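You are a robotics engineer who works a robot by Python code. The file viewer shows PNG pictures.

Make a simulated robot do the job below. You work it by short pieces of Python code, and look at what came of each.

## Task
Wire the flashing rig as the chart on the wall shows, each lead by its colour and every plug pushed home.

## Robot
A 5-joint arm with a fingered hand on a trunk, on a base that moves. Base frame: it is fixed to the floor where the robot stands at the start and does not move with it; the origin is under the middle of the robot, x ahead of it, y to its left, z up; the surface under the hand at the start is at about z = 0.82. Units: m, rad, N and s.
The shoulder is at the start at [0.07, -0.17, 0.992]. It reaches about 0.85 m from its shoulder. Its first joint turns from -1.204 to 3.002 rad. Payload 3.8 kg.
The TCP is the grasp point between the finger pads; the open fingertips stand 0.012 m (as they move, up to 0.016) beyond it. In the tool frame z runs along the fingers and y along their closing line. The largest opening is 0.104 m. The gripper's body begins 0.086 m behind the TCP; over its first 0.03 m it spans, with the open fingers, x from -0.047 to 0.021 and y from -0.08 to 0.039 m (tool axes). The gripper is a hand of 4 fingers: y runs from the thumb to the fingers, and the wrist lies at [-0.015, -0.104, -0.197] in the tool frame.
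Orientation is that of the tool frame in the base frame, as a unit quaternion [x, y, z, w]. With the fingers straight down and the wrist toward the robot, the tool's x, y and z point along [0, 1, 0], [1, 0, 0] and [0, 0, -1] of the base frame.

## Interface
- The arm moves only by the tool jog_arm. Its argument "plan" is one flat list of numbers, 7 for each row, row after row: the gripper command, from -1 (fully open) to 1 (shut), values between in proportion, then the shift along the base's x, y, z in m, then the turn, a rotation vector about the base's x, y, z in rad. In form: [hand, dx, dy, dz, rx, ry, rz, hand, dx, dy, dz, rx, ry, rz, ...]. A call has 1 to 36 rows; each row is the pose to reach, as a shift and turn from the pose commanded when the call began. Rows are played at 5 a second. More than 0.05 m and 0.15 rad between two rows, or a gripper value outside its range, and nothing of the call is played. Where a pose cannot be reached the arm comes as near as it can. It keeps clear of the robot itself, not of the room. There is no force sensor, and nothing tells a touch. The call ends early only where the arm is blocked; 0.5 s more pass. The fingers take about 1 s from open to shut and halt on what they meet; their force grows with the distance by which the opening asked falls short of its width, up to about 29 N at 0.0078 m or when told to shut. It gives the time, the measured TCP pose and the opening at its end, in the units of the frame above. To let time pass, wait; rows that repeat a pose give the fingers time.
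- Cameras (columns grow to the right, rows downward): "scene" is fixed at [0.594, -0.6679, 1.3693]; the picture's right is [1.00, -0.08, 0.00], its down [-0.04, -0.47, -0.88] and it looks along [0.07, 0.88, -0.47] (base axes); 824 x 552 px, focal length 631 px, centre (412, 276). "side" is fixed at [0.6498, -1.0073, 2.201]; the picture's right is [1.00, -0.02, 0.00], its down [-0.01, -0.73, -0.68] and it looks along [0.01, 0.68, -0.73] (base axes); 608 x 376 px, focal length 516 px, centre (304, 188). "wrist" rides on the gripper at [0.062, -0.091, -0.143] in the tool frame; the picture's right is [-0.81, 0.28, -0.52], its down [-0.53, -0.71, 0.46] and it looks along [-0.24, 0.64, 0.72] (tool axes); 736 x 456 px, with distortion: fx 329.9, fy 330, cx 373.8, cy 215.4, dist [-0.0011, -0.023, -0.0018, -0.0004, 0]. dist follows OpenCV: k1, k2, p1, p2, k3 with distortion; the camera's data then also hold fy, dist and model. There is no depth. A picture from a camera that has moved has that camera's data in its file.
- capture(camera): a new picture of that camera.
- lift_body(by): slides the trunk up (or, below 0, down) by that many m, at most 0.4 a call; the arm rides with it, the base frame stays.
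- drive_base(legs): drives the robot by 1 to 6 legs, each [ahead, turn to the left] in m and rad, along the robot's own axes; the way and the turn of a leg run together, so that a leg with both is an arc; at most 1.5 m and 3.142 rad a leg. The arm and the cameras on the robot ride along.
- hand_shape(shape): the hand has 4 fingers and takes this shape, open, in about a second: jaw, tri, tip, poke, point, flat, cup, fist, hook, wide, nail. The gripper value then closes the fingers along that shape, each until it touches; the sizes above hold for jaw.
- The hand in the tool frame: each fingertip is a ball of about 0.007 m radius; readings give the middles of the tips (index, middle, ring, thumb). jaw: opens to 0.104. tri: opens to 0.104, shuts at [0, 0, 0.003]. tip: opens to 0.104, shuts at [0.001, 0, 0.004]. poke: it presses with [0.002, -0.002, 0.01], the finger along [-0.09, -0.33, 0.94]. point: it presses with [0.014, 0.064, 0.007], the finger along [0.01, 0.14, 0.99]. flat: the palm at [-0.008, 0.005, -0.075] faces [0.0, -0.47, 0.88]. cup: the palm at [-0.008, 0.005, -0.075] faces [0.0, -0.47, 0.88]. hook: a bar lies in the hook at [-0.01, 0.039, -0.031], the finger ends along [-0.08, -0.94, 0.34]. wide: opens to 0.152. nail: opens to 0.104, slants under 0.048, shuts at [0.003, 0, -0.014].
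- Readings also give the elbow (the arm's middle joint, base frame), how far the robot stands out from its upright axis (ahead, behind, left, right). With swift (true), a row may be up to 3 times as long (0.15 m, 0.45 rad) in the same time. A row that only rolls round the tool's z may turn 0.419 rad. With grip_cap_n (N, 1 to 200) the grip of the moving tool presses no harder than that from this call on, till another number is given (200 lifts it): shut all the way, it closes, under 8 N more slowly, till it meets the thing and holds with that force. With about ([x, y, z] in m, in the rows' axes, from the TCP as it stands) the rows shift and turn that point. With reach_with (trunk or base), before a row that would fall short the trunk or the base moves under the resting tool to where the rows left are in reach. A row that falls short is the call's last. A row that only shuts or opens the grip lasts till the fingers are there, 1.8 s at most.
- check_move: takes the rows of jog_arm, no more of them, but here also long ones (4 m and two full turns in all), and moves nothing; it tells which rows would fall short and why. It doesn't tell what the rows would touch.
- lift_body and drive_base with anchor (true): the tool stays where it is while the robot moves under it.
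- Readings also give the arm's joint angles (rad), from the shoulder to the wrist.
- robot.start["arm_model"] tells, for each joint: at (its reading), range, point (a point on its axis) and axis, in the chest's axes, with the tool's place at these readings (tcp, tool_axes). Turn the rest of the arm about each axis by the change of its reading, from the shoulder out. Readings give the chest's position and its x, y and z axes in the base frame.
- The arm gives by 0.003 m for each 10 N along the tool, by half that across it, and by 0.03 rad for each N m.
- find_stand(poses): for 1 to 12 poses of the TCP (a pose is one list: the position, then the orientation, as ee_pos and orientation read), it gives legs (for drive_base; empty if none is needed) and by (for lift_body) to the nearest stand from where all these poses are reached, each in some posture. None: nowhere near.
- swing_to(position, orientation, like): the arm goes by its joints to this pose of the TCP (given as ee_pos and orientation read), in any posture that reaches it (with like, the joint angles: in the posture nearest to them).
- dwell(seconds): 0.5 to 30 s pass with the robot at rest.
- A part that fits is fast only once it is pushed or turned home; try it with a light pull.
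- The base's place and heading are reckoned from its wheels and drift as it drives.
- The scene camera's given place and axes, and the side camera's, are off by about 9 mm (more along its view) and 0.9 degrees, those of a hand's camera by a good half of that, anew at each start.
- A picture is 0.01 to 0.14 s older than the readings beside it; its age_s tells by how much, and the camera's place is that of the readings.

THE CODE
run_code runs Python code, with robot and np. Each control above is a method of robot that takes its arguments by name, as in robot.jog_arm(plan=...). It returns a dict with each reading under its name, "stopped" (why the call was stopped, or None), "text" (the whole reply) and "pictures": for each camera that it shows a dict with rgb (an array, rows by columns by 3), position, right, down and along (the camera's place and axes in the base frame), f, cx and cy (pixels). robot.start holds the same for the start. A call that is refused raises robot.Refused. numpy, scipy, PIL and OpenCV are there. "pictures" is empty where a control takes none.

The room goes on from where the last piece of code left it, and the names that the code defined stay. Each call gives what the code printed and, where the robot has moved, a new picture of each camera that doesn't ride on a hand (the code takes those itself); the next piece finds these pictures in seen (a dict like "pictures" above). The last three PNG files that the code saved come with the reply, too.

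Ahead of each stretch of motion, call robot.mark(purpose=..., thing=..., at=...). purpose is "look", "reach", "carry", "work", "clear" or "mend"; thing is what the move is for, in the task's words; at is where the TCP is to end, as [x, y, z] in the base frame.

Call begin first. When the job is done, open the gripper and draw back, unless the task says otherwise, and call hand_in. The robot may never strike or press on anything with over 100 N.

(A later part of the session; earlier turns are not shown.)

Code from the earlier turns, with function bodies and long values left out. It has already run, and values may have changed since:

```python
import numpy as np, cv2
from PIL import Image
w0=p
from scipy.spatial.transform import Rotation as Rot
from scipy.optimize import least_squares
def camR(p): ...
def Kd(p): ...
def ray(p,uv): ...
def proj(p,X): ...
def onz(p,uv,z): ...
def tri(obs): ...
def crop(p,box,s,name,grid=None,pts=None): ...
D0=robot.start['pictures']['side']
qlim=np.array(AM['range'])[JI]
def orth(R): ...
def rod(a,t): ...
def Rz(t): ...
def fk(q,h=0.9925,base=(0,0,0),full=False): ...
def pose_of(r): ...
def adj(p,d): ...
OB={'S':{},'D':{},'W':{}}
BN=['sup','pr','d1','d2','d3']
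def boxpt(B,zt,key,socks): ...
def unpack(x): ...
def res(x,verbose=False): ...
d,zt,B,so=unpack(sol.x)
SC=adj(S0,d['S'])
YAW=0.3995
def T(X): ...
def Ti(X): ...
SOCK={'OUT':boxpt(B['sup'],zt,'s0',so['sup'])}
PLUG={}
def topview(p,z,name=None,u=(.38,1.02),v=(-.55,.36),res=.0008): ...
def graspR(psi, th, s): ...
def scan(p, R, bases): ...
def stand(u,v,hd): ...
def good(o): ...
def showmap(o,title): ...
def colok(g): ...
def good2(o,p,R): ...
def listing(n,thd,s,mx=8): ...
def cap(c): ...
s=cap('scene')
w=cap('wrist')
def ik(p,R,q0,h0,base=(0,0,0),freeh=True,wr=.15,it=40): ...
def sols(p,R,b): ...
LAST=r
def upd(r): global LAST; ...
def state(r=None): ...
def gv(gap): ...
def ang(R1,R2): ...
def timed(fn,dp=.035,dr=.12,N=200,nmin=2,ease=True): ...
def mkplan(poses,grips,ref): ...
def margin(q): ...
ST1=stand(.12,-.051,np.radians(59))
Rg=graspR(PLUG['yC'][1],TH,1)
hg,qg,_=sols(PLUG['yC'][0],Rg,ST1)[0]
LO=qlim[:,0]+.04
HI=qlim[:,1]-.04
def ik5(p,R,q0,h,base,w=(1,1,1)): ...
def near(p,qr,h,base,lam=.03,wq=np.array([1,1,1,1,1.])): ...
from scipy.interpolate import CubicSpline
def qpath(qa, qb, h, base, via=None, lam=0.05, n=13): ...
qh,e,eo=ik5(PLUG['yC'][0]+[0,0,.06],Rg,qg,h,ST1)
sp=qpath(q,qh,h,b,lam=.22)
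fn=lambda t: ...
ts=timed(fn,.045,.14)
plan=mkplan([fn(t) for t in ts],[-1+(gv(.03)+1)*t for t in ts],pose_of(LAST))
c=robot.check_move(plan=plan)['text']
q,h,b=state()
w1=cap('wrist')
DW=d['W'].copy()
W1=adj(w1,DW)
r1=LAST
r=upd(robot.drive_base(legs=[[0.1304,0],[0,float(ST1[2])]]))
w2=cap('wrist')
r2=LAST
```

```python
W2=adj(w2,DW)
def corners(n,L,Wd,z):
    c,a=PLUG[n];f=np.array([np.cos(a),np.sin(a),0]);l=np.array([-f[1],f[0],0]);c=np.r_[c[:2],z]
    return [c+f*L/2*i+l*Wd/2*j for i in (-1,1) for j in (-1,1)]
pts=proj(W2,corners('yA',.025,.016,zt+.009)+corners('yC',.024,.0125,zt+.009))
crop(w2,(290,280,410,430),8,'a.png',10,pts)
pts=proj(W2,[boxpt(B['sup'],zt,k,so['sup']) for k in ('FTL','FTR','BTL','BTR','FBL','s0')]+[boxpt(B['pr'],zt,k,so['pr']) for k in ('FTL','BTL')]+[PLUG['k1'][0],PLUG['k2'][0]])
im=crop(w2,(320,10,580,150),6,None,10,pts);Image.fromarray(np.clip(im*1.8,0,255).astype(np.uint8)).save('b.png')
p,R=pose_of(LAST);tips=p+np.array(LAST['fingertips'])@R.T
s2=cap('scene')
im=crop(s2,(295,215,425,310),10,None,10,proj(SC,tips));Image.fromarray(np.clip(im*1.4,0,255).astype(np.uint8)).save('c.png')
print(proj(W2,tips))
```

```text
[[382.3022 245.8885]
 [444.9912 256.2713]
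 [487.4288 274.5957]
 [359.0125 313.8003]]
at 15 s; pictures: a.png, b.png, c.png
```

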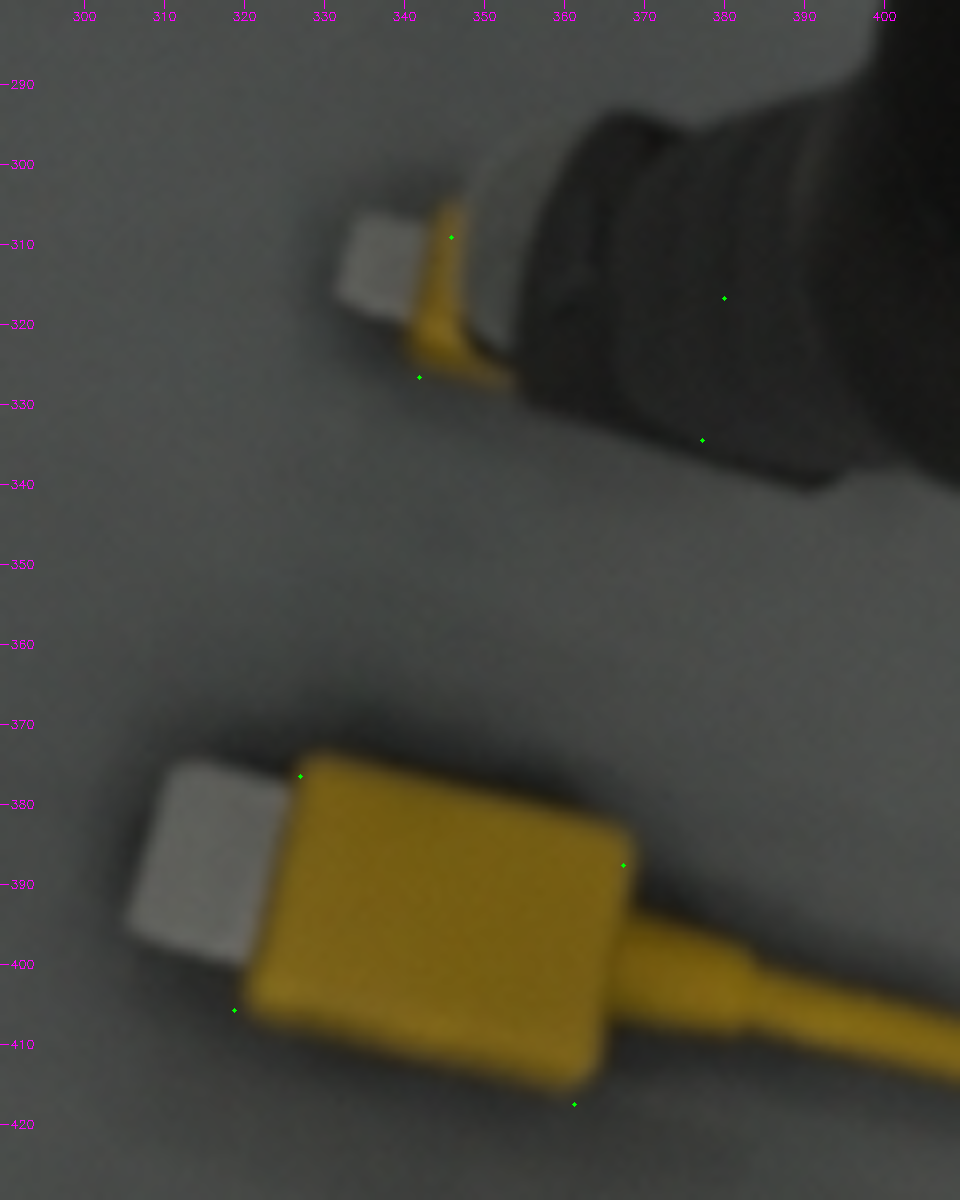

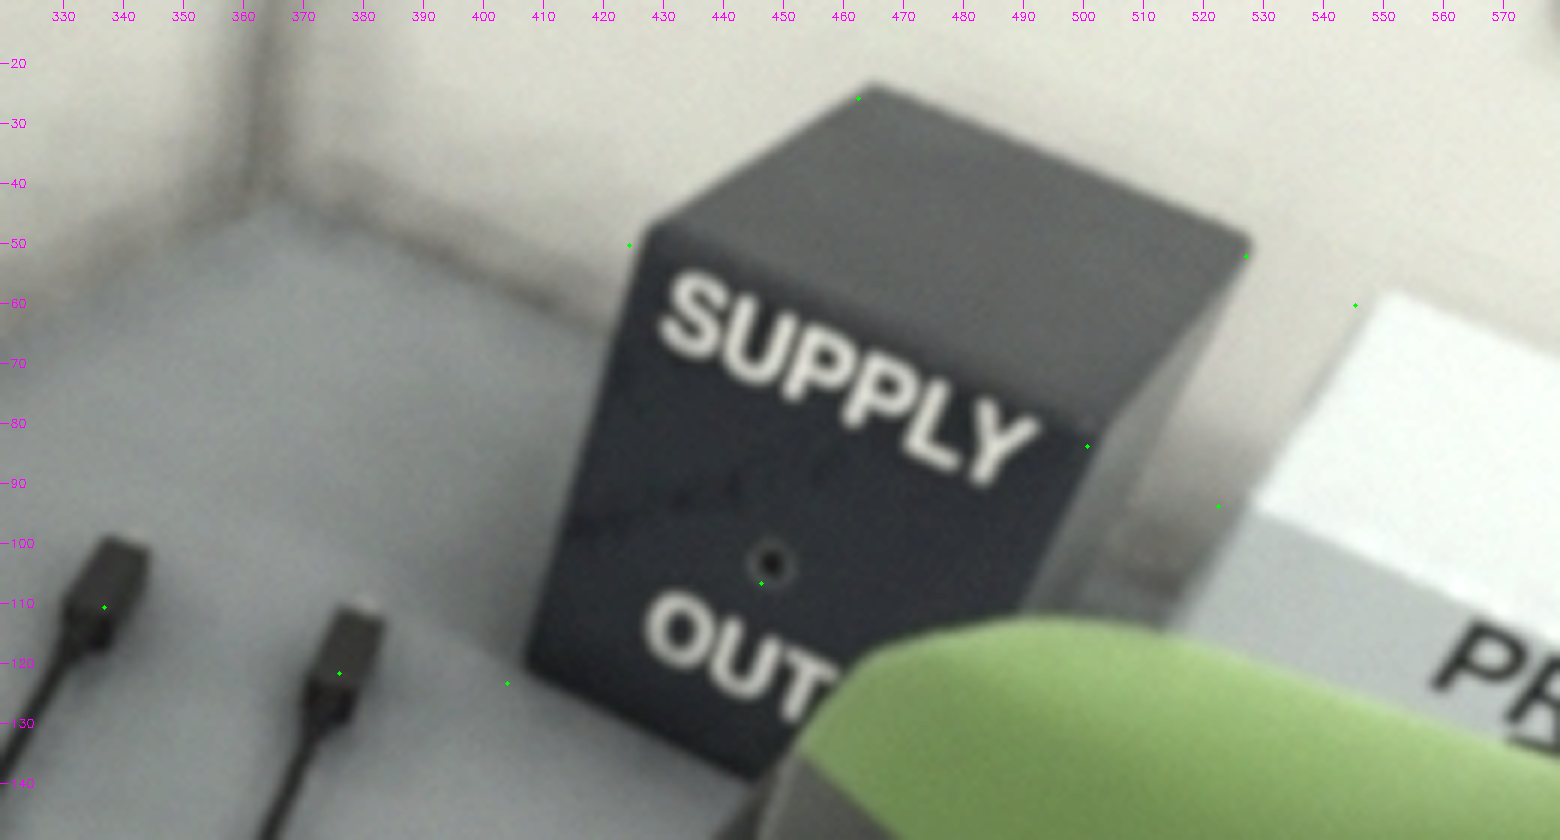

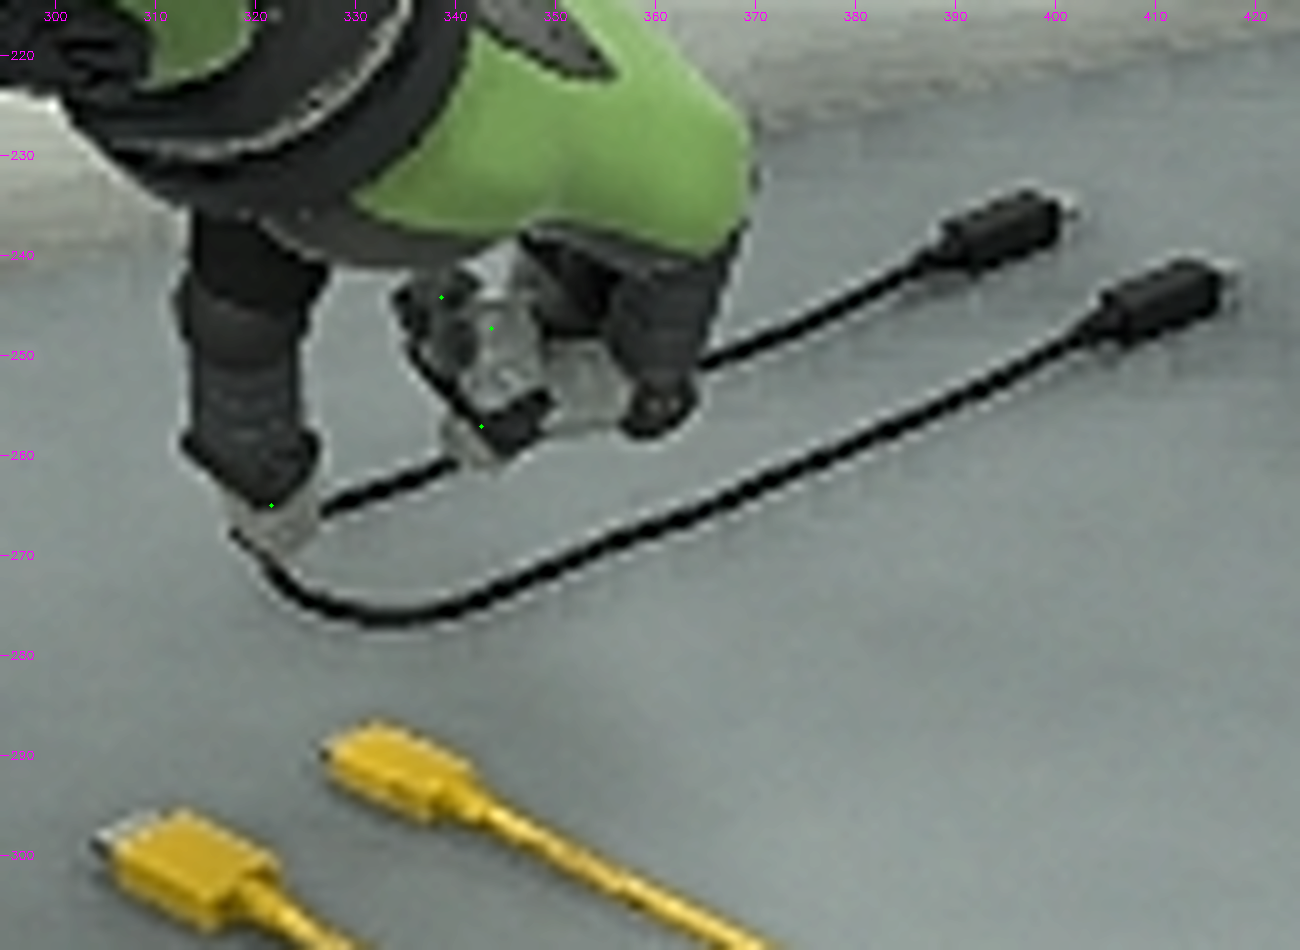

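```python
import itertools,time
from scipy.ndimage import gaussian_filter
class Cam:
    def __init__(s,p): s.R=camR(p);s.o=np.array(p['position'],float);s.K,s.d=Kd(p);s.rgb=p['rgb']
    def __call__(s,X):
        Xc=(np.atleast_2d(X)-s.o)@s.R;n=Xc[:,:2]/Xc[:,2:];r2=(n**2).sum(1,keepdims=True);dd=s.d
        m=n*(1+dd[0]*r2+dd[1]*r2**2);m[:,0]+=2*dd[2]*n[:,0]*n[:,1]+dd[3]*(r2[:,0]+2*n[:,0]**2);m[:,1]+=dd[2]*(r2[:,0]+2*n[:,1]**2)+2*dd[3]*n[:,0]*n[:,1]
        return m*[s.K[0,0],s.K[1,1]]+s.K[:2,2]
SG=np.array(list(itertools.product((-1,1),repeat=3)),float)
_i=np.arange(120)+.5;_ph=np.arccos(1-2*_i/120);_th=np.pi*(1+5**.5)*_i
SPH=np.r_[np.c_[np.cos(_th)*np.sin(_ph),np.sin(_th)*np.sin(_ph),np.cos(_ph)],np.eye(3),-np.eye(3)]
def rbox(c,half,r): return (c+SG[:,None,:]*(np.array(half)-r)+SPH[None]*r).reshape(-1,3)
def cyl(x0,x1,r0,r1):
    a=np.linspace(0,2*np.pi,20,endpoint=False);return np.r_[np.c_[0*a+x0,r0*np.cos(a),r0*np.sin(a)],np.c_[0*a+x1,r1*np.cos(a),r1*np.sin(a)]]
def hull(uv):
    return uv[cv2.convexHull(uv.astype(np.float32),returnPoints=False)[:,0]]
def cover(poly,roi,ss=3):
    # soft coverage of a convex polygon on a grid ss times finer than the pixels
    x0,y0,x1,y1=roi;xs=x0-.5+(np.arange((x1-x0)*ss)+.5)/ss;ys=y0-.5+(np.arange((y1-y0)*ss)+.5)/ss
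    e=np.roll(poly,-1,0)-poly;l=np.linalg.norm(e,axis=1);k=l>1e-6;e=e[k]/l[k,None];P=poly[k]
    n=np.c_[e[:,1],-e[:,0]];c=(n*P).sum(1)
    if (n@poly.mean(0)-c).mean()>0: n=-n;c=-c
    out=np.zeros((len(ys),len(xs)),np.float32);mn=poly.min(0)-1;mx=poly.max(0)+1
    ix=np.nonzero((xs>mn[0])&(xs<mx[0]))[0];iy=np.nonzero((ys>mn[1])&(ys<mx[1]))[0]
    if len(ix)==0 or len(iy)==0: return out
    sd=((n[:,0,None]*xs[ix]-c[:,None]).astype(np.float32)[:,None,:]+(n[:,1,None]*ys[iy]).astype(np.float32)[:,:,None]).max(0)
    out[iy[0]:iy[-1]+1,ix[0]:ix[-1]+1]=np.clip(.5-sd*ss,0,1);return out
def down(a,ss,sig):
    a=cv2.GaussianBlur(a,(0,0),sig*ss);return a.reshape(a.shape[0]//ss,ss,a.shape[1]//ss,ss).mean((1,3))
def facepoly(c,half,ax,sg):
    o=[i for i in range(3) if i!=ax];P=[]
    for a,b_ in ((-1,-1),(-1,1),(1,1),(1,-1)):
        v=np.zeros(3);v[ax]=sg;v[o[0]]=a;v[o[1]]=b_;P.append(c+v*half)
    return np.array(P)
# plug frame: origin in the middle of the body's FRONT face, x forward, z up.  D=[L,W,H,l,w,h]
def plug_layers(cam,c,R,D,roi,roundpin=False,ss=3,vis=None):
    L,Wd,H,l,w,h=D;P=lambda X: cam(c+X@R.T);eye=R.T@(cam.o-c)
    if vis is None: vis=np.sign(eye)
    parts=[]
    def boxpart(cc,half,r):
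        sil=cover(hull(P(rbox(cc,half,r))),roi,ss);top=cover(P(facepoly(cc,np.array(half),2,1)),roi,ss)
        end=cover(P(facepoly(cc,np.array(half),0,vis[0])),roi,ss)
        t=np.minimum(top,sil);e=np.minimum(end,sil-t);return [t,e,sil-t-e]
    body=boxpart(np.array([-L/2,0,0]),[L/2,Wd/2,H/2],.0012)
    shell=[cover(hull(P(cyl(0,l,w/2,w/2))),roi,ss)] if roundpin else boxpart(np.array([l/2,0,0]),[l/2,w/2,h/2],.0005)
    rel=[cover(hull(P(cyl(-L,-L-.0095,.0033,.0027))),roi,ss)]
    order=[rel,body,shell] if vis[0]>0 else [shell,body,rel]
    lay=[]
    for pt in order:
        a=sum(pt);lay=[x*(1-a) for x in lay]+pt
    return lay
YCC=np.array([[.3,.59,.11],[-.17,-.33,.5],[.5,-.42,-.08]])*np.array([[1],[1.5],[1.5]])
def polymask(roi,polys):
    m=np.ones((roi[3]-roi[1],roi[2]-roi[0]),np.uint8)
    for pl in polys: cv2.fillPoly(m,[np.round((np.array(pl)-roi[:2])*16).astype(np.int32)],0,shift=4)
    return m>0
def linfit(rgb,roi,lay,mask,sig,ss=3,show=False):
    I=rgb[roi[1]:roi[3],roi[0]:roi[2]].astype(float)@YCC.T
    Lr=[down(x,ss,sig) for x in lay];tot=sum(Lr);bg=1-tot
    yy,xx=np.mgrid[-1:1:I.shape[0]*1j,-1:1:I.shape[1]*1j]
    sh=gaussian_filter(tot,4*sig);gy,gx=np.gradient(sh)
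    Bm=np.stack(Lr+[bg,bg*xx,bg*yy,bg*sh,bg*gx*5,bg*gy*5],-1);A=Bm[mask]
    co=np.linalg.solve(A.T@A+1e-3*np.eye(A.shape[1]),A.T@I[mask]);rs=I[mask]-A@co
    if show: return np.clip((Bm@co)@np.linalg.inv(YCC).T,0,255).astype(np.uint8)
    return rs.ravel()
def plugview(cam,c,R,D,sig,hide=(),pad=4,roundpin=False,wt=1):
    L,Wd,H,l,w,h=D
    hl=hull(cam(c+np.r_[rbox(np.array([-L/2,0,0]),[L/2,Wd/2,H/2],.001),rbox(np.array([l/2,0,0]),[l/2,w/2,h/2],.0005),cyl(-L,-L-.006,.003,.003)]@R.T))
    roi=np.r_[np.floor(hl.min(0))-pad-2,np.ceil(hl.max(0))+pad+3].astype(int);roi=np.clip(roi,0,[cam.rgb.shape[1],cam.rgb.shape[0]]*2)
    m=cv2.dilate((~polymask(roi,[hl])).astype(np.uint8),cv2.getStructuringElement(2,(2*pad+1,2*pad+1)))>0
    cord=hull(cam(c+cyl(-L-.010,-L-.03,.006,.012)@R.T))
    m&=polymask(roi,list(hide)+[cord])
    return dict(roi=roi,mask=m,sig=sig,vis=np.sign(R.T@(cam.o-c)),rp=roundpin,wt=wt)
def plugres(cam,V,c,R,D,show=False):
    return linfit(cam.rgb,V['roi'],plug_layers(cam,c,R,D,V['roi'],V['rp'],vis=V['vis']),V['mask'],V['sig'],show=show)
def outline(cam,c,R,D,roundpin=False):
    L,Wd,H,l,w,h=D;P=lambda X: cam(c+X@R.T)
    o=[hull(P(rbox(np.array([-L/2,0,0]),[L/2,Wd/2,H/2],.0012)))]
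    if roundpin: o+=[hull(P(cyl(0,l,w/2,w/2)))]
    else: o+=[hull(P(rbox(np.array([l/2,0,0]),[l/2,w/2,h/2],.0005))),P(facepoly(np.array([l/2,0,0]),np.array([l/2,w/2,h/2]),2,1))]
    return o
def panel(rgb,roi,polys=(),size=450,gain=None,mask=None):
    s=size/max(roi[3]-roi[1],1);sub=rgb[roi[1]:roi[3],roi[0]:roi[2]].astype(float)
    g=gain or min(3,235/np.percentile(sub,99.5));sub=sub*g
    if mask is not None: sub=sub*(.45+.55*mask[...,None])
    im=cv2.resize(np.clip(sub,0,255).astype(np.uint8),(int(round(sub.shape[1]*s)),size),interpolation=cv2.INTER_CUBIC)
    for i,pl in enumerate(polys): cv2.polylines(im,[np.round(((np.array(pl)-roi[:2]+.5)*s-.5)*16).astype(np.int32)],True,(0,255,0),1,cv2.LINE_AA,4)
    return im
def sheet(rows,name):
    rows=[np.hstack(r) for r in rows];w=max(r.shape[1] for r in rows)
    Image.fromarray(np.vstack([np.pad(r,((0,0),(0,w-r.shape[1]),(0,0))) for r in rows])).save(name)
def avg(camera,n=4):
    ps=[cap(camera) for _ in range(n)];p=dict(ps[-1]);p['rgb']=np.round(np.mean([x['rgb'] for x in ps],0)).astype(np.uint8);return p
DIM={'A':np.array([.026,.017,.009,.012,.012,.0045]),'C':np.array([.025,.0125,.0075,.007,.0083,.003]),'K':np.array([.025,.011,.011,.0095,.0055,.0055])}
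def flat(n,D):
    c,a=PLUG[n];R=Rz(a);return np.r_[c[:2],zt+D[2]/2]+R[:,0]*D[0]/2,R
def fitdims(kind,items,sigs):
    D0=DIM[kind].copy();init=[];Vs=[]
    for (cam,n,off),sg in zip(items,sigs):
        c,R=flat(n,D0);c=c+off;init.append((c,R));Vs.append(plugview(cam,c,R,D0,sg,roundpin=kind=='K'))
    def un(x):
        D=D0+x[:6]*1e-3;return D,[(np.r_[c[:2]+x[6+3*i:8+3*i]*1e-3,zt+D[2]/2],Rz(x[8+3*i]*.03)@R) for i,(c,R) in enumerate(init)]
    def f(x):
        D,ps=un(x);return np.concatenate([plugres(it[0],V,c,R,D)/(8 if V['sig']<.8 else 4) for it,V,(c,R) in zip(items,Vs,ps)]+[x[:6]/.5])
    x=np.zeros(6+3*len(items))
    for _ in range(12):
        r0=f(x);J=np.stack([(f(x+.1*e)-f(x-.1*e))/.2 for e in np.eye(len(x))],1);dx=-np.linalg.solve(J.T@J+1e-2*np.eye(len(x)),J.T@r0);x+=np.clip(dx,-1,1)
        if np.abs(dx).max()<.02: break
    D,ps=un(x);print(kind,D*1e3,np.sqrt(np.mean(f(x)**2)))
    for (c,R),it in zip(ps,items): print(it[1],T(c),np.degrees(np.arctan2(R[1,0],R[0,0])-YAW))
    return D,ps,[panel(it[0].rgb,V['roi'],outline(it[0],c,R,D,kind=='K'),330) for it,V,(c,R) in zip(items,Vs,ps)]
sa=avg('scene');wa=avg('wrist');w2=wa
cS=Cam(adj(sa,d['S']));cW2=Cam(adj(w2,DW));cW1=Cam(W1);Z3=np.zeros(3)
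t0=time.time()
DA,pA,imA=fitdims('A',[(cW2,'yA',Ti([.002,-.001,0])),(cS,'yA',Z3),(cS,'rA',Z3),(cS,'bA',Z3),(cW1,'rA',Z3)],[1,.5,.5,.5,1])
DCc,pC,imC=fitdims('C',[(cS,'yC',Z3),(cS,'rC',Z3),(cS,'bC',Z3),(cW1,'rC',Z3)],[.5,.5,.5,1])
print(time.time()-t0)
sheet([imA[:3],imA[3:]+imC[:1],imC[1:]],'a.png')
```

```text
A [26.1088 17.3758  6.0788  9.8885 13.0833  0.7572] 1.0261920843217913
yA [0.5547 0.0909 0.8206] 112.06366443882807
yA [0.554  0.0954 0.8206] 111.39867467524022
rA [ 0.6818 -0.4433  0.8206] -68.33458945644902
bA [ 0.4872 -0.0424  0.8206] 129.9135397634244
rA [ 0.6907 -0.4465  0.8206] -65.5509788827537
C [23.4334 12.8711  3.8802  6.0098  6.6862  0.5431] 1.2343577082054498
yC [0.5981 0.1131 0.8195] 114.73006421799218
rC [ 0.6354 -0.4613  0.8195] -74.54423519537136
bC [ 0.5252 -0.0107  0.8195] 127.0773531144243
rC [ 0.6375 -0.4612  0.8195] -73.94015060449526
50.410927057266235
at 15 s; pictures: a.png
```

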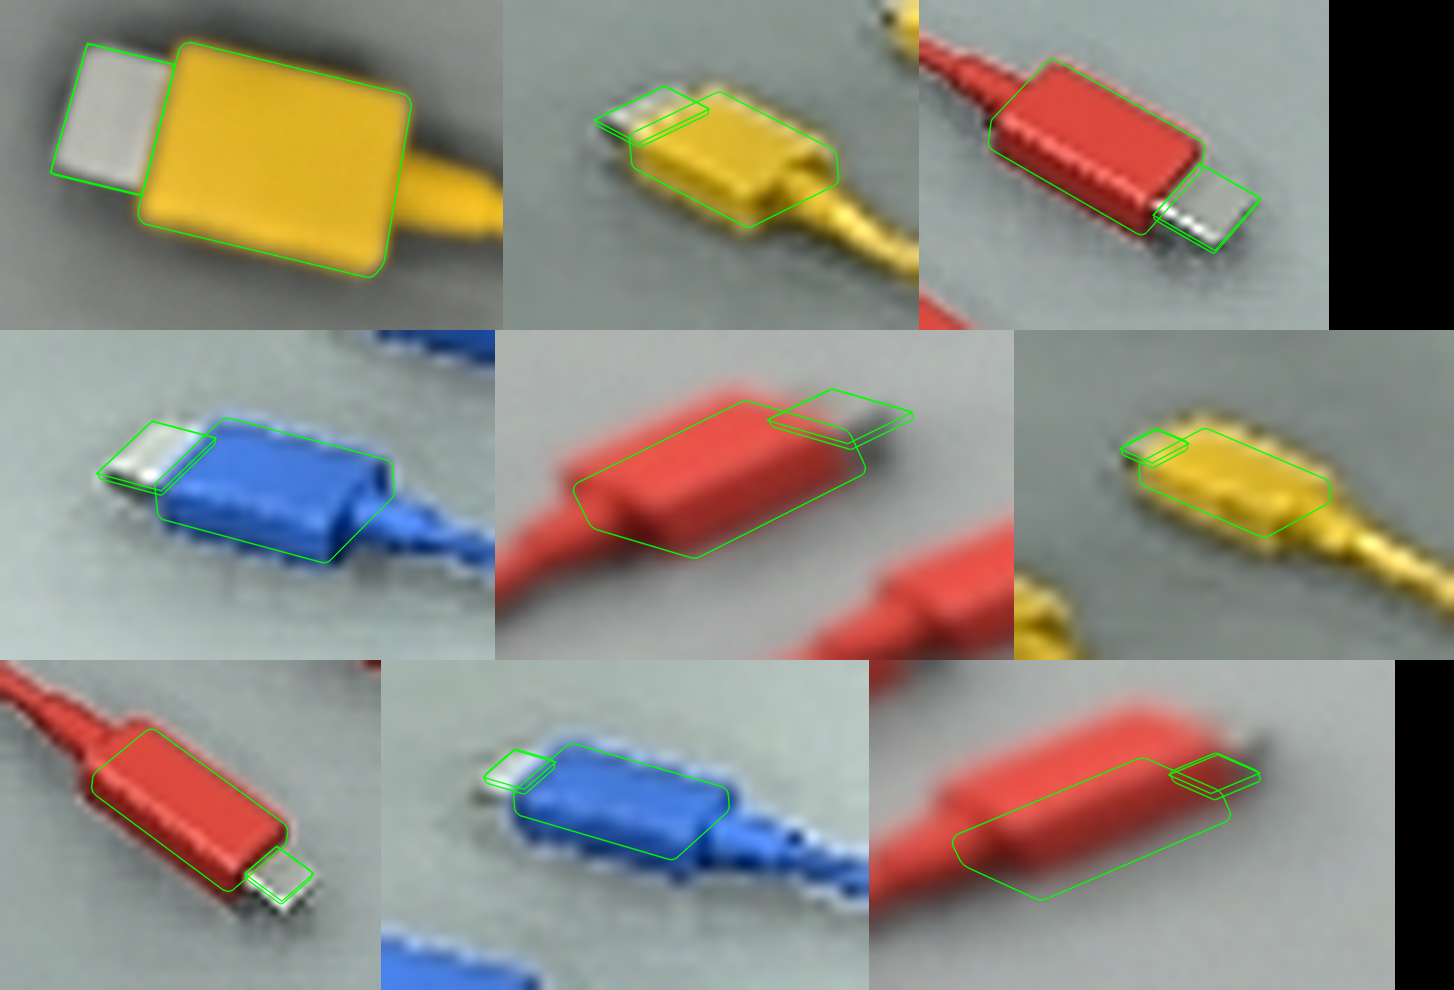

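```python
from scipy.ndimage import map_coordinates,spline_filter
def chan(rgb,col):
    f=rgb.astype(float);r_,g_,b_=f[...,0],f[...,1],f[...,2]
    return {'y':(r_+g_)/2-b_,'r':r_-(g_+b_)/2,'b':b_-(r_+g_)/2,'k':-(r_+g_+b_)/3,'l':(r_+g_+b_)/3}[col]
def getch(cam,col):
    if not hasattr(cam,'ch'): cam.ch={}
    if col not in cam.ch: cam.ch[col]=spline_filter(chan(cam.rgb,col),3)
    return cam.ch[col]
def snap(cam,col,uv,n,rng=2.5,pol=-1):
    # edge along each normal; pol -1: the channel falls outward, 0: either
    s=np.arange(-rng-1,rng+1.01,.1);P=uv[:,None,:]+n[:,None,:]*s[None,:,None];t=np.c_[-n[:,1],n[:,0]][:,None,:]
    pr=sum(map_coordinates(getch(cam,col),[(P+k*t)[...,1],(P+k*t)[...,0]],order=3,prefilter=False,mode='nearest') for k in (-.5,0,.5))/3
    g=np.gradient(pr,.1,axis=1);g=np.abs(g) if pol==0 else g*pol;off=[];st=[]
    for row in g:
        i=10+np.argmax(row[10:-10]*(1-.3*(s[10:-10]/rng)**2));m=row[i];a=i;b_=i
        while a>0 and row[a-1]>.6*m and i-a<15: a-=1
        while b_<len(s)-1 and row[b_+1]>.6*m and b_-i<15: b_+=1
        w=np.maximum(row[a:b_+1]-.6*m,1e-9);off.append((w*s[a:b_+1]).sum()/w.sum());st.append(m if 10<i<len(s)-11 else 0)
    return np.array(off),np.array(st)
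def inside(uv,polys,m=0):
    k=np.zeros(len(uv),bool)
    for pl in polys:
        pl=np.array(pl,np.float32);k|=np.array([cv2.pointPolygonTest(pl,(float(a),float(b_)),True)>-m for a,b_ in uv])
    return k
def silsamples(cam,c,R,X,step=1.):
    # points of the model (own frame) on its outline, with the outward normals in the picture
    uv=cam(c+X@R.T);idx=cv2.convexHull(uv.astype(np.float32),returnPoints=False)[:,0];H=uv[idx];Xh=X[idx]
    e=np.roll(H,-1,0)-H;l=np.linalg.norm(e,axis=1);cs=np.r_[0,np.cumsum(l)];ss=np.arange(0,cs[-1],step);j=np.searchsorted(cs,ss,'right')-1;t=((ss-cs[j])/np.maximum(l[j],1e-9))[:,None]
    n=np.c_[e[j,1],-e[j,0]]/l[j,None];n*=np.sign(((H[j]-H.mean(0))*n).sum(1))[:,None]
    return idx[j],np.roll(idx,-1)[j],t,n,l[j]
def bodyX(D): return rbox(np.array([-D[0]/2,0,0]),[D[0]/2,D[1]/2,D[2]/2],.0012)
def shellX(D,rp=False): return cyl(0,D[3],D[4]/2,D[4]/2) if rp else facepoly(np.array([D[3]/2,0,0]),np.array([D[3]/2,D[4]/2,D[5]/2]),2,1)
def edgeobs(cam,c,R,D,col,hide=(),rng=2.5,shell=True):
    rp=col=='k';obs=[]
    bh=hull(cam(c+bodyX(D)@R.T));rel=hull(cam(c+cyl(-D[0]+.001,-D[0]-.02,.0036,.0036)@R.T))
    for part in ((0,1) if shell else (0,)):
        X=bodyX(D) if part==0 else shellX(D,rp)
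        i0,i1,t,n,ln=silsamples(cam,c,R,X);uv=cam(c+(X[i0]*(1-t)+X[i1]*t)@R.T)
        k=~inside(uv,hide,1.5)&(ln>2.5)&(t[:,0]*ln>.7)&((1-t[:,0])*ln>.7)
        k&=~inside(uv,[rel],1.5) if part==0 else ~inside(uv,[bh],2.)
        if k.sum()==0: continue
        off,st=snap(cam,col if part==0 else 'l',uv[k],n[k],rng,-1 if part==0 else 0)
        g=st>(max(2,.2*np.percentile(st,80)))
        obs.append(dict(part=part,rp=rp,i0=i0[k][g],i1=i1[k][g],t=t[k][g],n=n[k][g],uv=(uv[k]+n[k]*off[:,None])[g]))
    return obs
def edgeres(cam,obs,c,R,D,sh=(0,0)):
    out=[]
    for o in obs:
        X=bodyX(D) if o['part']==0 else shellX(D,o['rp'])
        out.append(((cam(c+(X[o['i0']]*(1-o['t'])+X[o['i1']]*o['t'])@R.T)+sh-o['uv'])*o['n']).sum(1))
    return np.concatenate(out) if out else np.zeros(0)
def plugpanel(cam,c,R,D,obs,size=330,pad=8,extra=(),lines=True):
    ol=outline(cam,c,R,D,any(o['rp'] for o in obs));al=np.concatenate(ol+[np.atleast_2d(e) for e in extra]);roi=np.r_[np.floor(al.min(0))-pad,np.ceil(al.max(0))+pad].astype(int);roi=np.clip(roi,0,[cam.rgb.shape[1],cam.rgb.shape[0]]*2)
    im=panel(cam.rgb,roi,(ol+list(extra)) if lines else (),size);s=size/(roi[3]-roi[1])
    if lines:
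      for o in obs:
        for uv in o['uv']: cv2.circle(im,tuple(int(v) for v in (uv-roi[:2]+.5)*s),1,(255,0,255),-1)
    return im
def fitdims(kind,items):
    D0=DIM[kind].copy();init=[]
    for cam,n,off in items:
        c,R=flat(n,D0);init.append((c+off,R))
    def un(x):
        D=D0+x[:6]*1e-3;return D,[(np.r_[c[:2]+x[6+3*i:8+3*i]*1e-3,zt+D[2]/2],Rz(x[8+3*i]*.03)@R) for i,(c,R) in enumerate(init)]
    x=np.zeros(6+3*len(items))
    for rng in (3,2,1.5,1.5):
        D,ps=un(x);OBS=[edgeobs(it[0],c,R,D,it[1][0],rng=rng,shell=it[0].K[0,0]<400 or it[1][0]=='r') for it,(c,R) in zip(items,ps)]
        def f(x):
            D,ps=un(x);return np.concatenate([edgeres(it[0],o,c,R,D)/.3 for it,o,(c,R) in zip(items,OBS,ps)]+[x[:6]/[2,2,2,2,2,.5]])
        x=least_squares(f,x,loss='soft_l1',diff_step=None).x
    D,ps=un(x);print(kind,D*1e3,np.sqrt(np.mean(f(x)**2)))
    for (c,R),it in zip(ps,items): print(it[1],T(c),np.degrees(np.arctan2(R[1,0],R[0,0])-YAW))
    return D,ps,[plugpanel(it[0],c,R,D,o) for it,o,(c,R) in zip(items,OBS,ps)]
t0=time.time()
DA,pA,imA=fitdims('A',[(cW2,'yA',Ti([.002,-.001,0])),(cS,'yA',Z3),(cS,'rA',Z3),(cS,'bA',Z3),(cW1,'rA',Z3)])
DCc,pC,imC=fitdims('C',[(cS,'yC',Z3),(cS,'rC',Z3),(cS,'bC',Z3),(cW1,'rC',Z3)])
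print(time.time()-t0)
sheet([imA[:3],imA[3:]+imC[:1],imC[1:]],'a.png')
```

```text
A [25.7296 16.7636  7.8209  9.8182 12.5352  2.298 ] 0.933110713188365
yA [0.5546 0.0909 0.8215] 112.00801725104313
yA [0.5536 0.0931 0.8215] 111.00418374225855
rA [ 0.6807 -0.4431  0.8215] -67.79448155555492
bA [ 0.4868 -0.0448  0.8215] 131.128070801315
rA [ 0.6908 -0.4453  0.8215] -68.14279657334404
C [24.9882 12.362   7.0165  8.3078  9.0017  1.1351] 0.8063424480617042
yC [0.5977 0.1103 0.8211] 113.07727584065566
rC [ 0.634  -0.4613  0.8211] -73.773025481546
bC [ 0.5241 -0.0145  0.8211] 128.38056559658455
rC [ 0.643  -0.4645  0.8211] -74.95221729345398
4.103988885879517
at 15 s; pictures: a.png
```

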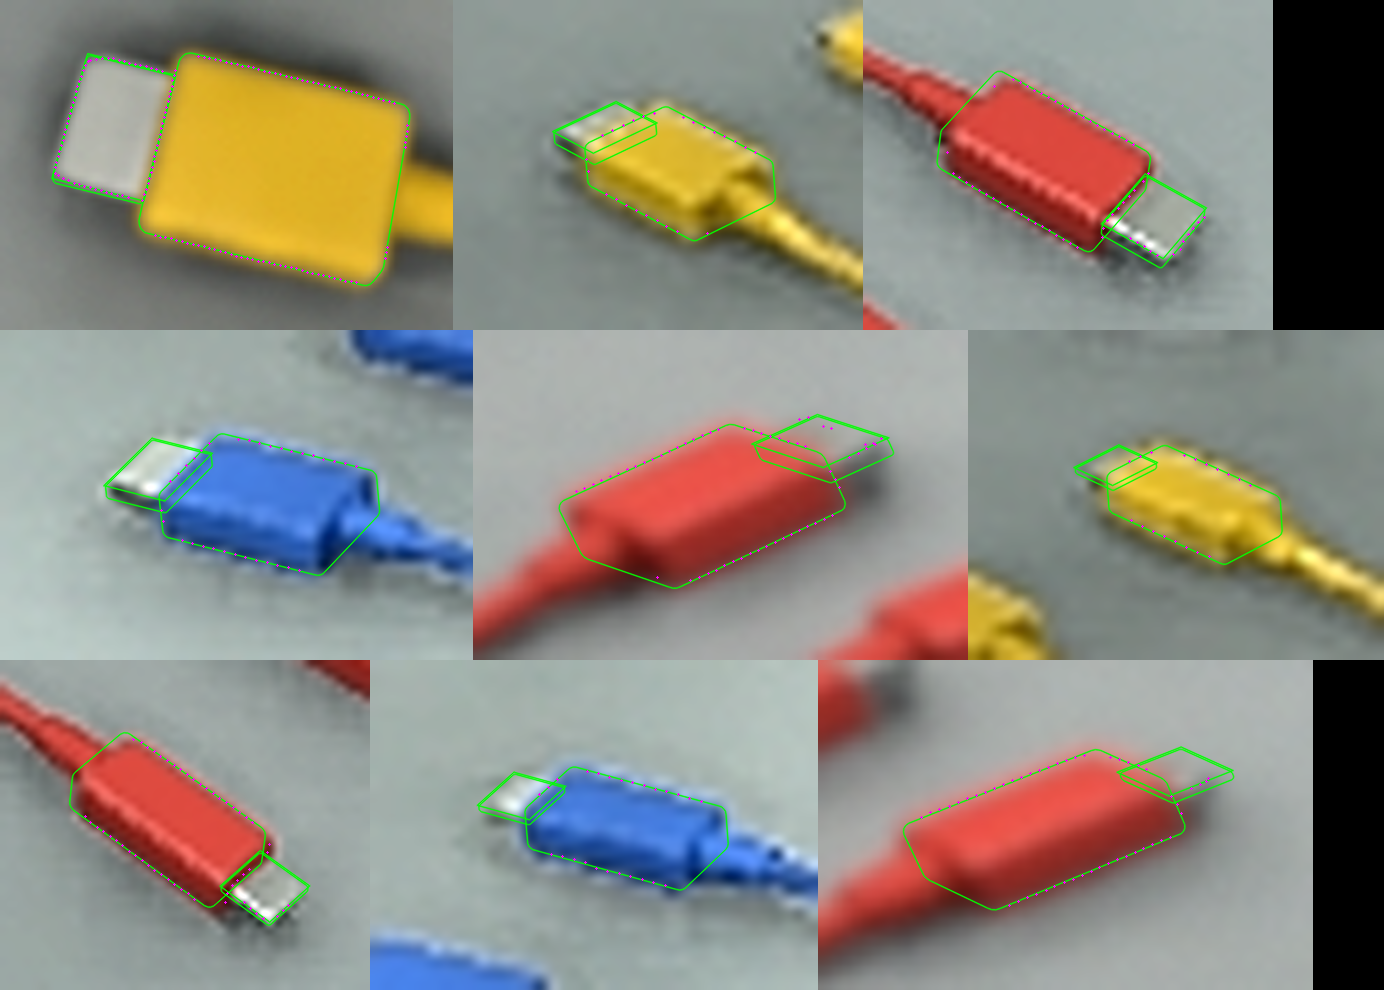

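```python
DIM['A']=np.array([.026,.017,.0085,.010,.0122,.0045]);DIM['C']=np.array([.025,.0125,.0075,.007,.0084,.0026])
def ballfit(cam,uv0,r0,a0,a1,rng=2.5):
    # centre of a fingertip from the arc a0..a1 (degrees, picture angles) of its outline
    c=np.array(uv0,float);r_=r0
    for _ in range(4):
        a=np.radians(np.linspace(a0,a1,30));n=np.c_[np.cos(a),np.sin(a)];uv=c+n*r_
        off,st=snap(cam,'l',uv,n,rng,0);P=(uv+n*off[:,None])[st>1]
        x=least_squares(lambda x:np.r_[np.linalg.norm(P-x[:2],axis=1)-x[2],(x[2]-r0)*1.5],[*c,r_],loss='soft_l1',f_scale=.3).x;c,r_=x[:2],x[2];rng=1.5
    return c,r_
def circ(c,r_): a=np.linspace(0,2*np.pi,40);return c+r_*np.c_[np.cos(a),np.sin(a)]
ci,ri=ballfit(cW2,(383,243.5),11.3,30,220);print(ci,ri)
ci1,ri1=ballfit(cW1,(382,243.5),11.3,130,240);print(ci1,ri1)
ims=[panel(w2['rgb'],np.array([360,215,410,265]),[circ(ci,ri)],450),panel(w2['rgb'],np.array([335,285,395,345]),[circ(np.array([361,311.5]),14.5)],450),panel(w1['rgb'],np.array([335,285,395,345]),[circ(np.array([361,311.5]),14.5)],450)]
cw=Cam(w);cs_=Cam(s)
ct0,rt0=ballfit(Cam(w0),(338,393),17,120,230);print(ct0,rt0)
a1_,b1_=ballfit(cs_,(429.3,97.3),8,30,190);a2_,b2_=ballfit(cs_,(285.5,98),9.2,-10,130);print(a1_,b1_,a2_,b2_)
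ims2=[panel(w0['rgb'],np.array([310,360,370,420]),[circ(ct0,rt0)],450),panel(s['rgb'],np.array([410,80,450,120]),[circ(a1_,b1_)],450),panel(s['rgb'],np.array([265,80,305,120]),[circ(a2_,b2_)],450)]
sheet([ims,ims2],'a.png')
```

```text
[382.5658 243.4777] 11.242337546796453
[383.0378 243.4241] 12.266426041680097
[341.5969 391.7234] 20.205754620537704
[429.2986  96.8749] 8.504840712480592 [285.4867  97.7088] 9.633566254560588
at 15 s; pictures: a.png
```

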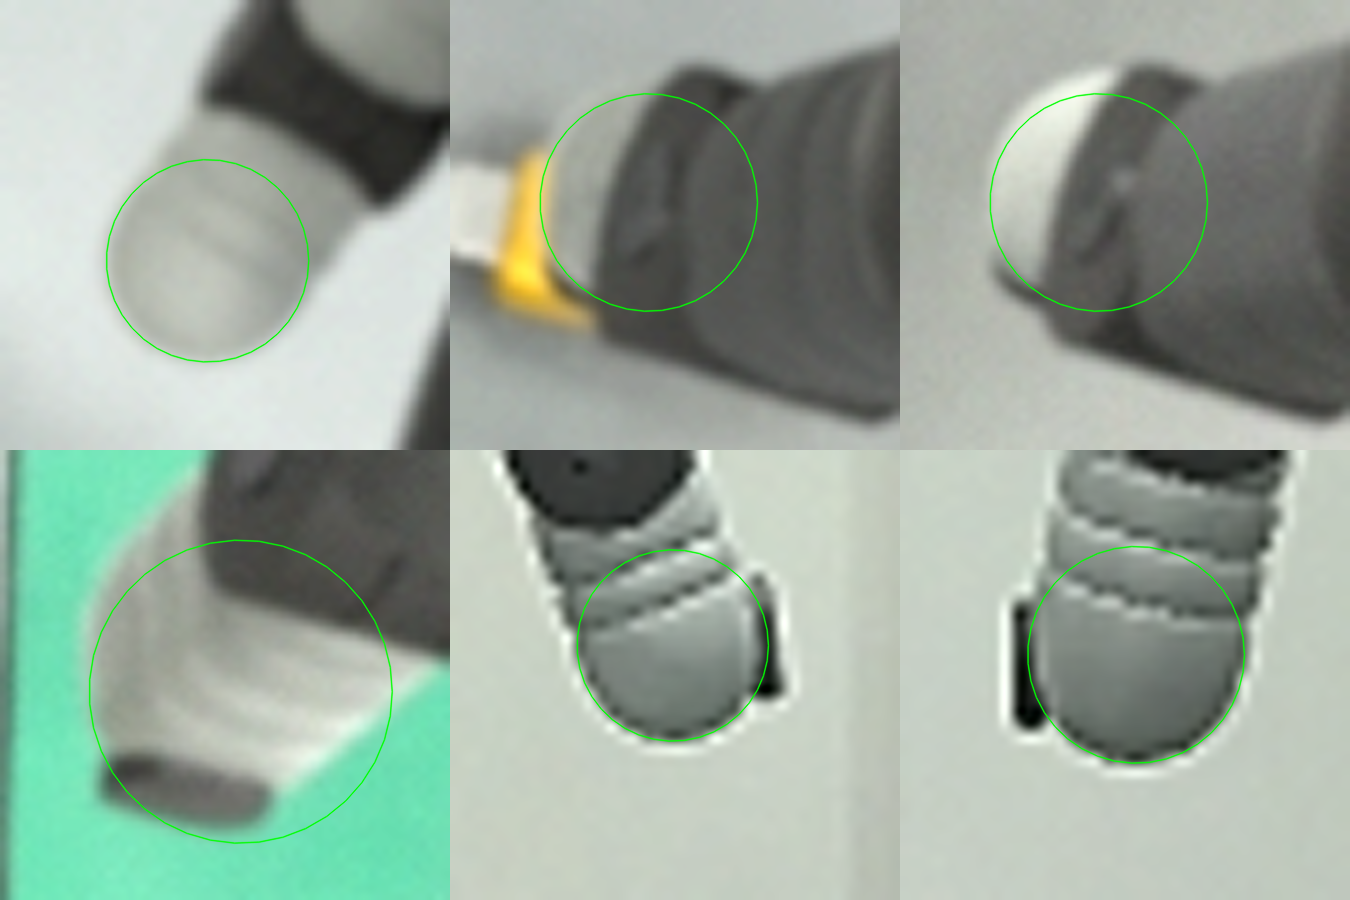

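```python
class CamX(Cam):
    def __init__(s,c,dd,drift=None,pn=None):
        s.K,s.d,s.rgb=c.K,c.d,c.rgb
        if not hasattr(c,'ch'): c.ch={}
        s.ch=c.ch
        s.o=c.o+c.R@dd[:3];s.R=c.R@Rot.from_rotvec(dd[3:6]).as_matrix()
        if pn is not None:
            piv,e=pn;Q=Rot.from_rotvec(e[3:]).as_matrix();s.o=piv+Q@(s.o-piv)+e[:3];s.R=Q@s.R
        if drift is not None: s.o,s.R=todrift(s.o,s.R,*drift)
def todrift(p,R,piv,e):
    Q=Rz(e[2]);piv=np.r_[piv[:2],0];return piv+Q@(p-piv)+[e[0],e[1],0],Q@R
def undrift(p,R,piv,e):
    Q=Rz(-e[2]);piv=np.r_[piv[:2],0];return piv+Q@(p-piv-[e[0],e[1],0]),Q@R
PAR={};PRI={}
def addp(n,v,sig,scale=None):
    PAR[n]=np.array(v,float).reshape(-1);PRI[n]=(PAR[n].copy(),np.broadcast_to(np.array(sig,float),PAR[n].shape).copy())
sg6=np.array([.005,.005,.009,.0095,.0095,.0095])
addp('S',np.zeros(6),sg6);addp('D',np.zeros(6),sg6);addp('W',np.zeros(6),sg6*.55)
PAR['S'][:]=d['S'];PAR['D'][:]=d['D'];PAR['W'][:]=d['W']
addp('zt',[.82],.004);addp('yaw',[YAW],.05);addp('u0',[.8423],.05);addp('zs',[.042],.01)
for n in BN: addp('B'+n,[T(np.r_[B[n][:2],0])[1],*B[n][3:]],.03)
for n in ('POWER','A','B','C'): addp('v'+n,[T(SOCK[n])[1]],.03)
addp('st0',np.zeros(3),1e-6);addp('st1',np.zeros(3),[.006,.006,.02])
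PIV={'st0':np.zeros(3),'st1':state()[2]}
def sockT(n,P=PAR):
    v=P['v'+n][0] if 'v'+n in P else P['B'+('sup' if n=='OUT' else n)][0]
    return np.array([P['u0'][0],v,P['zt'][0]+P['zs'][0]])
def bpt(n,key,P=PAR):
    if key[0]=='s': X=sockT(['POWER','A','B','C'][int(key[1])] if n=='pr' else 'OUT' if n=='sup' else n,P)
    else:
        v,w_,dp,h=P['B'+n];X=np.array([P['u0'][0]+(dp if key[0]=='B' else 0),v+(w_/2 if key[2]=='L' else -w_/2),P['zt'][0]+(h if key[1]=='T' else 0)])
    return Rz(P['yaw'][0])@X
VIEW={'S':dict(cam=Cam(sa),k='S'),'D':dict(cam=Cam(D0),k='D')}
def addview(name,pic,rd,st):
    VIEW[name]=dict(cam=Cam(pic),k='W',st=st,rd=rd);addp('n'+name,np.zeros(6),[.0005]*3+[.002]*3)
addview('w0',w0,robot.start,'st0');addview('w1',w1,r1,'st0');addview('w2',w2,r2,'st1')
def camof(name,P=PAR):
    V=VIEW[name]
    if V['k']!='W': return CamX(V['cam'],P[V['k']])
    return CamX(V['cam'],P['W'],(PIV[V['st']],P[V['st']]),(np.array(V['rd']['ee_pos']),P['n'+name]))
def toolof(name,P=PAR):
    V=VIEW[name];p,R=pose_of(V['rd']);e=P['n'+name]
    return todrift(p+e[:3],Rot.from_rotvec(e[3:]).as_matrix()@R,PIV[V['st']],P[V['st']])
BOBS={'S':OB['S'],'D':OB['D'],'w0':OB['W'],'w2':{'sup':dict(FTL=(427,47.5),BTL=(465,22.5),BTR=(529,49.5),FTR=(503.5,81.5),FBL=(406.5,120.5),s0=(448,103.4)),'pr':dict(BTL=(551.5,57.5),FTL=(528,94))}}
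# fingertips: (camera view, hand view, tip in tool frame, pixel, sigma)
TOBS=[('w2','w2',(-.0003,.0221,.0042),(382.57,243.48),1),('w2','w2',(.0002,-.0227,.0034),(362,311),1.8),('w0','w0',(0,-.059,.002),(338,394),2.5),('w0','w0',(.0008,.058,.0024),(396,202),1.8),
('S','w0',(.0008,.058,.0024),(429.3,96.9),1),('S','w0',(0,-.059,.002),(285.5,97.7),1),('S','w2',(.0002,-.0227,.0034),(321.8,265.3),.8),('S','w2',(-.0003,.0221,.0042),(343,257),1)]
POBS=[]  # (view, plug parameter name, kind, colour, hide, obs)
def plugpose(pn,kind,P=PAR):
    x=P[pn];return np.array([x[0],x[1],P['zt'][0]+DIM[kind][2]/2]),Rz(x[2])
def kindof(n): return 'K' if n[0]=='k' else n[1]
for n in PLUG:
    c,R=flat(n,DIM[kindof(n)]);addp('p'+n,[c[0],c[1],PLUG[n][1]],[.02,.02,.2])
THUMB2=[(346,300),(352,292),(420,280),(420,345),(385,343),(353,328),(346,320)]
for v,n,hide in [('S',n,[]) for n in ('yA','yC','bA','bC','rA','rC')]+[('w2','yA',[]),('w2','yC',[THUMB2]),('w1','rA',[]),('w1','rC',[]),('w0','rA',[]),('w0','rC',[])]:
    POBS.append(dict(v=v,p='p'+n,kind=kindof(n),col=n[0],hide=hide,obs=None))
XOBS=[]
def bares(P,rep=False):
    C={v:camof(v,P) for v in VIEW};r=[]
    for v,bo in BOBS.items():
        for n,o in bo.items():
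            e=C[v]([bpt(n,k,P) for k in o])-np.array(list(o.values()));sc=np.array([[.25 if k[0]=='s' else (.7 if v in 'SD' else 1.3)] for k in o])
            r.append((e/sc).ravel())
            if rep and v not in 'SD': print(v,n,np.round(e,1).tolist())
    for v,hv,tp,uv,sg in TOBS:
        p,R=toolof(hv,P);e=C[v](p+R@np.array(tp))[0]-uv;r.append(e/sg)
        if rep: print('tip',v,hv,np.round(e,1))
    for o in POBS:
        if o['obs']:
            e=edgeres(C[o['v']],o['obs'],*plugpose(o['p'],o['kind'],P),DIM[o['kind']]);r.append(e/(.3*max(1,np.sqrt(len(e)/6))))
            if rep: print(o['v'],o['p'],len(e),np.round(np.sqrt(np.mean(e**2)),2))
    for f in XOBS: r.append(f(P,C))
    for n,(v0,sg) in PRI.items(): r.append((P[n]-v0)/sg)
    return np.concatenate(r)
def resnap(rng,only=None):
    for o in POBS:
        if only and o['v'] not in only: continue
        cam=camof(o['v']);o['obs']=edgeobs(cam,*plugpose(o['p'],o['kind']),DIM[o['kind']],o['col'],o['hide'],rng,shell=o['v'] not in ('S','w0','w1'))
def solve(free=None,it=4):
    names=[n for n in PAR if free is None or n in free];sc=np.concatenate([np.minimum(PRI[n][1],.003) for n in names])
    def mk(x):
        P=dict(PAR);i=0
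        for n in names: k=len(PAR[n]);P[n]=PAR[n]+x[i:i+k]*sc[i:i+k];i+=k
        return P
    x=np.zeros(len(sc))
    for _ in range(it):
        r0=bares(mk(x));w_=1/(1+(r0/2.5)**2)**.25;J=np.stack([(bares(mk(x+1e-3*e))-r0)/1e-3 for e in np.eye(len(x))],1)*w_[:,None]
        H=J.T@J;dx=-np.linalg.solve(H,J.T@(r0*w_));x+=dx
        if np.abs(dx).max()<.01: break
    P=mk(x);sd=np.sqrt(np.diag(np.linalg.inv(H)))*sc;SD={};i=0
    for n in names: k=len(PAR[n]);SD[n]=sd[i:i+k];i+=k
    PAR.update(P);return SD
t0=time.time()
solve(it=2)
for rng in (3,1.5): resnap(rng);SD=solve(it=2)
bares(PAR,True);print(time.time()-t0)
for n in ('S','W','zt','yaw','u0','zs','st1','pyC','pyA'): print(n,PAR[n],SD[n])
sheet([[plugpanel(camof(o['v']),*plugpose(o['p'],o['kind']),DIM[o['kind']],o['obs'],300) for o in POBS[i:i+3]] for i in (0,6,9)],'a.png')
```

```text
w0 pr [[0.0, 0.1], [0.4, 0.8], [-0.9, -0.2], [0.0, 0.0], [-0.1, -0.0], [-0.1, -0.1]]
w0 d1 [[0.0, 1.5], [-1.6, 1.5], [-0.3, 0.3], [-0.9, -0.1], [-0.2, -0.2], [-0.8, 0.2], [0.1, -0.3]]
w0 d2 [[1.0, 0.4], [-1.1, 1.5], [-0.6, 0.2], [-1.2, -0.1], [0.0, 0.1], [-0.3, 0.6], [0.2, -0.2]]
w0 d3 [[0.8, 0.1], [-0.8, 0.5], [-1.0, 0.3], [-0.8, 0.5], [0.3, -0.2], [-0.8, 0.7], [0.1, -0.4]]
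w2 sup [[-0.8, -0.1], [-0.4, 0.2], [0.3, -0.1], [-1.0, -0.4], [-0.9, -0.2], [0.1, 0.3]]
w2 pr [[-1.1, 0.7], [-0.1, -1.9]]
tip w2 w2 [-0.1  0.6]
tip w2 w2 [-2.3  0.4]
tip w0 w0 [-1.4 -6.6]
tip w0 w0 [ 1.1 -1.7]
tip S w0 [ 0.1 -0.6]
tip S w0 [-1.2  0.5]
tip S w2 [-0.2 -0.1]
tip S w2 [-0.6  0.4]
S pyA 26 0.26
S pyC 21 0.29
S pbA 32 0.25
S pbC 27 0.17
S prA 51 0.6
S prC 46 0.3
w2 pyA 163 0.37
w2 pyC 36 0.33
w1 prA 54 0.47
w1 prC 46 0.31
w0 prA 28 0.38
w0 prC 25 0.18
6.223154544830322
S [-0.0033 -0.0068 -0.      0.0025 -0.0112 -0.0062] [0.0019 0.001  0.0017 0.0015 0.0031 0.0023]
W [-0.0005  0.0018 -0.0012 -0.0096 -0.0048  0.0038] [0.0006 0.0007 0.001  0.0027 0.0028 0.0025]
zt [0.8186] [0.001]
yaw [0.399] [0.0034]
u0 [0.8433] [0.002]
zs [0.0425] [0.0004]
st1 [0.0026 0.0002 0.0053] [0.0025 0.0028 0.0044]
pyC [0.5079 0.3333 2.4659] [0.002  0.0019 0.0218]
pyA [0.4749 0.2999 2.3607] [0.0019 0.0019 0.0091]
at 15 s; pictures: a.png
```

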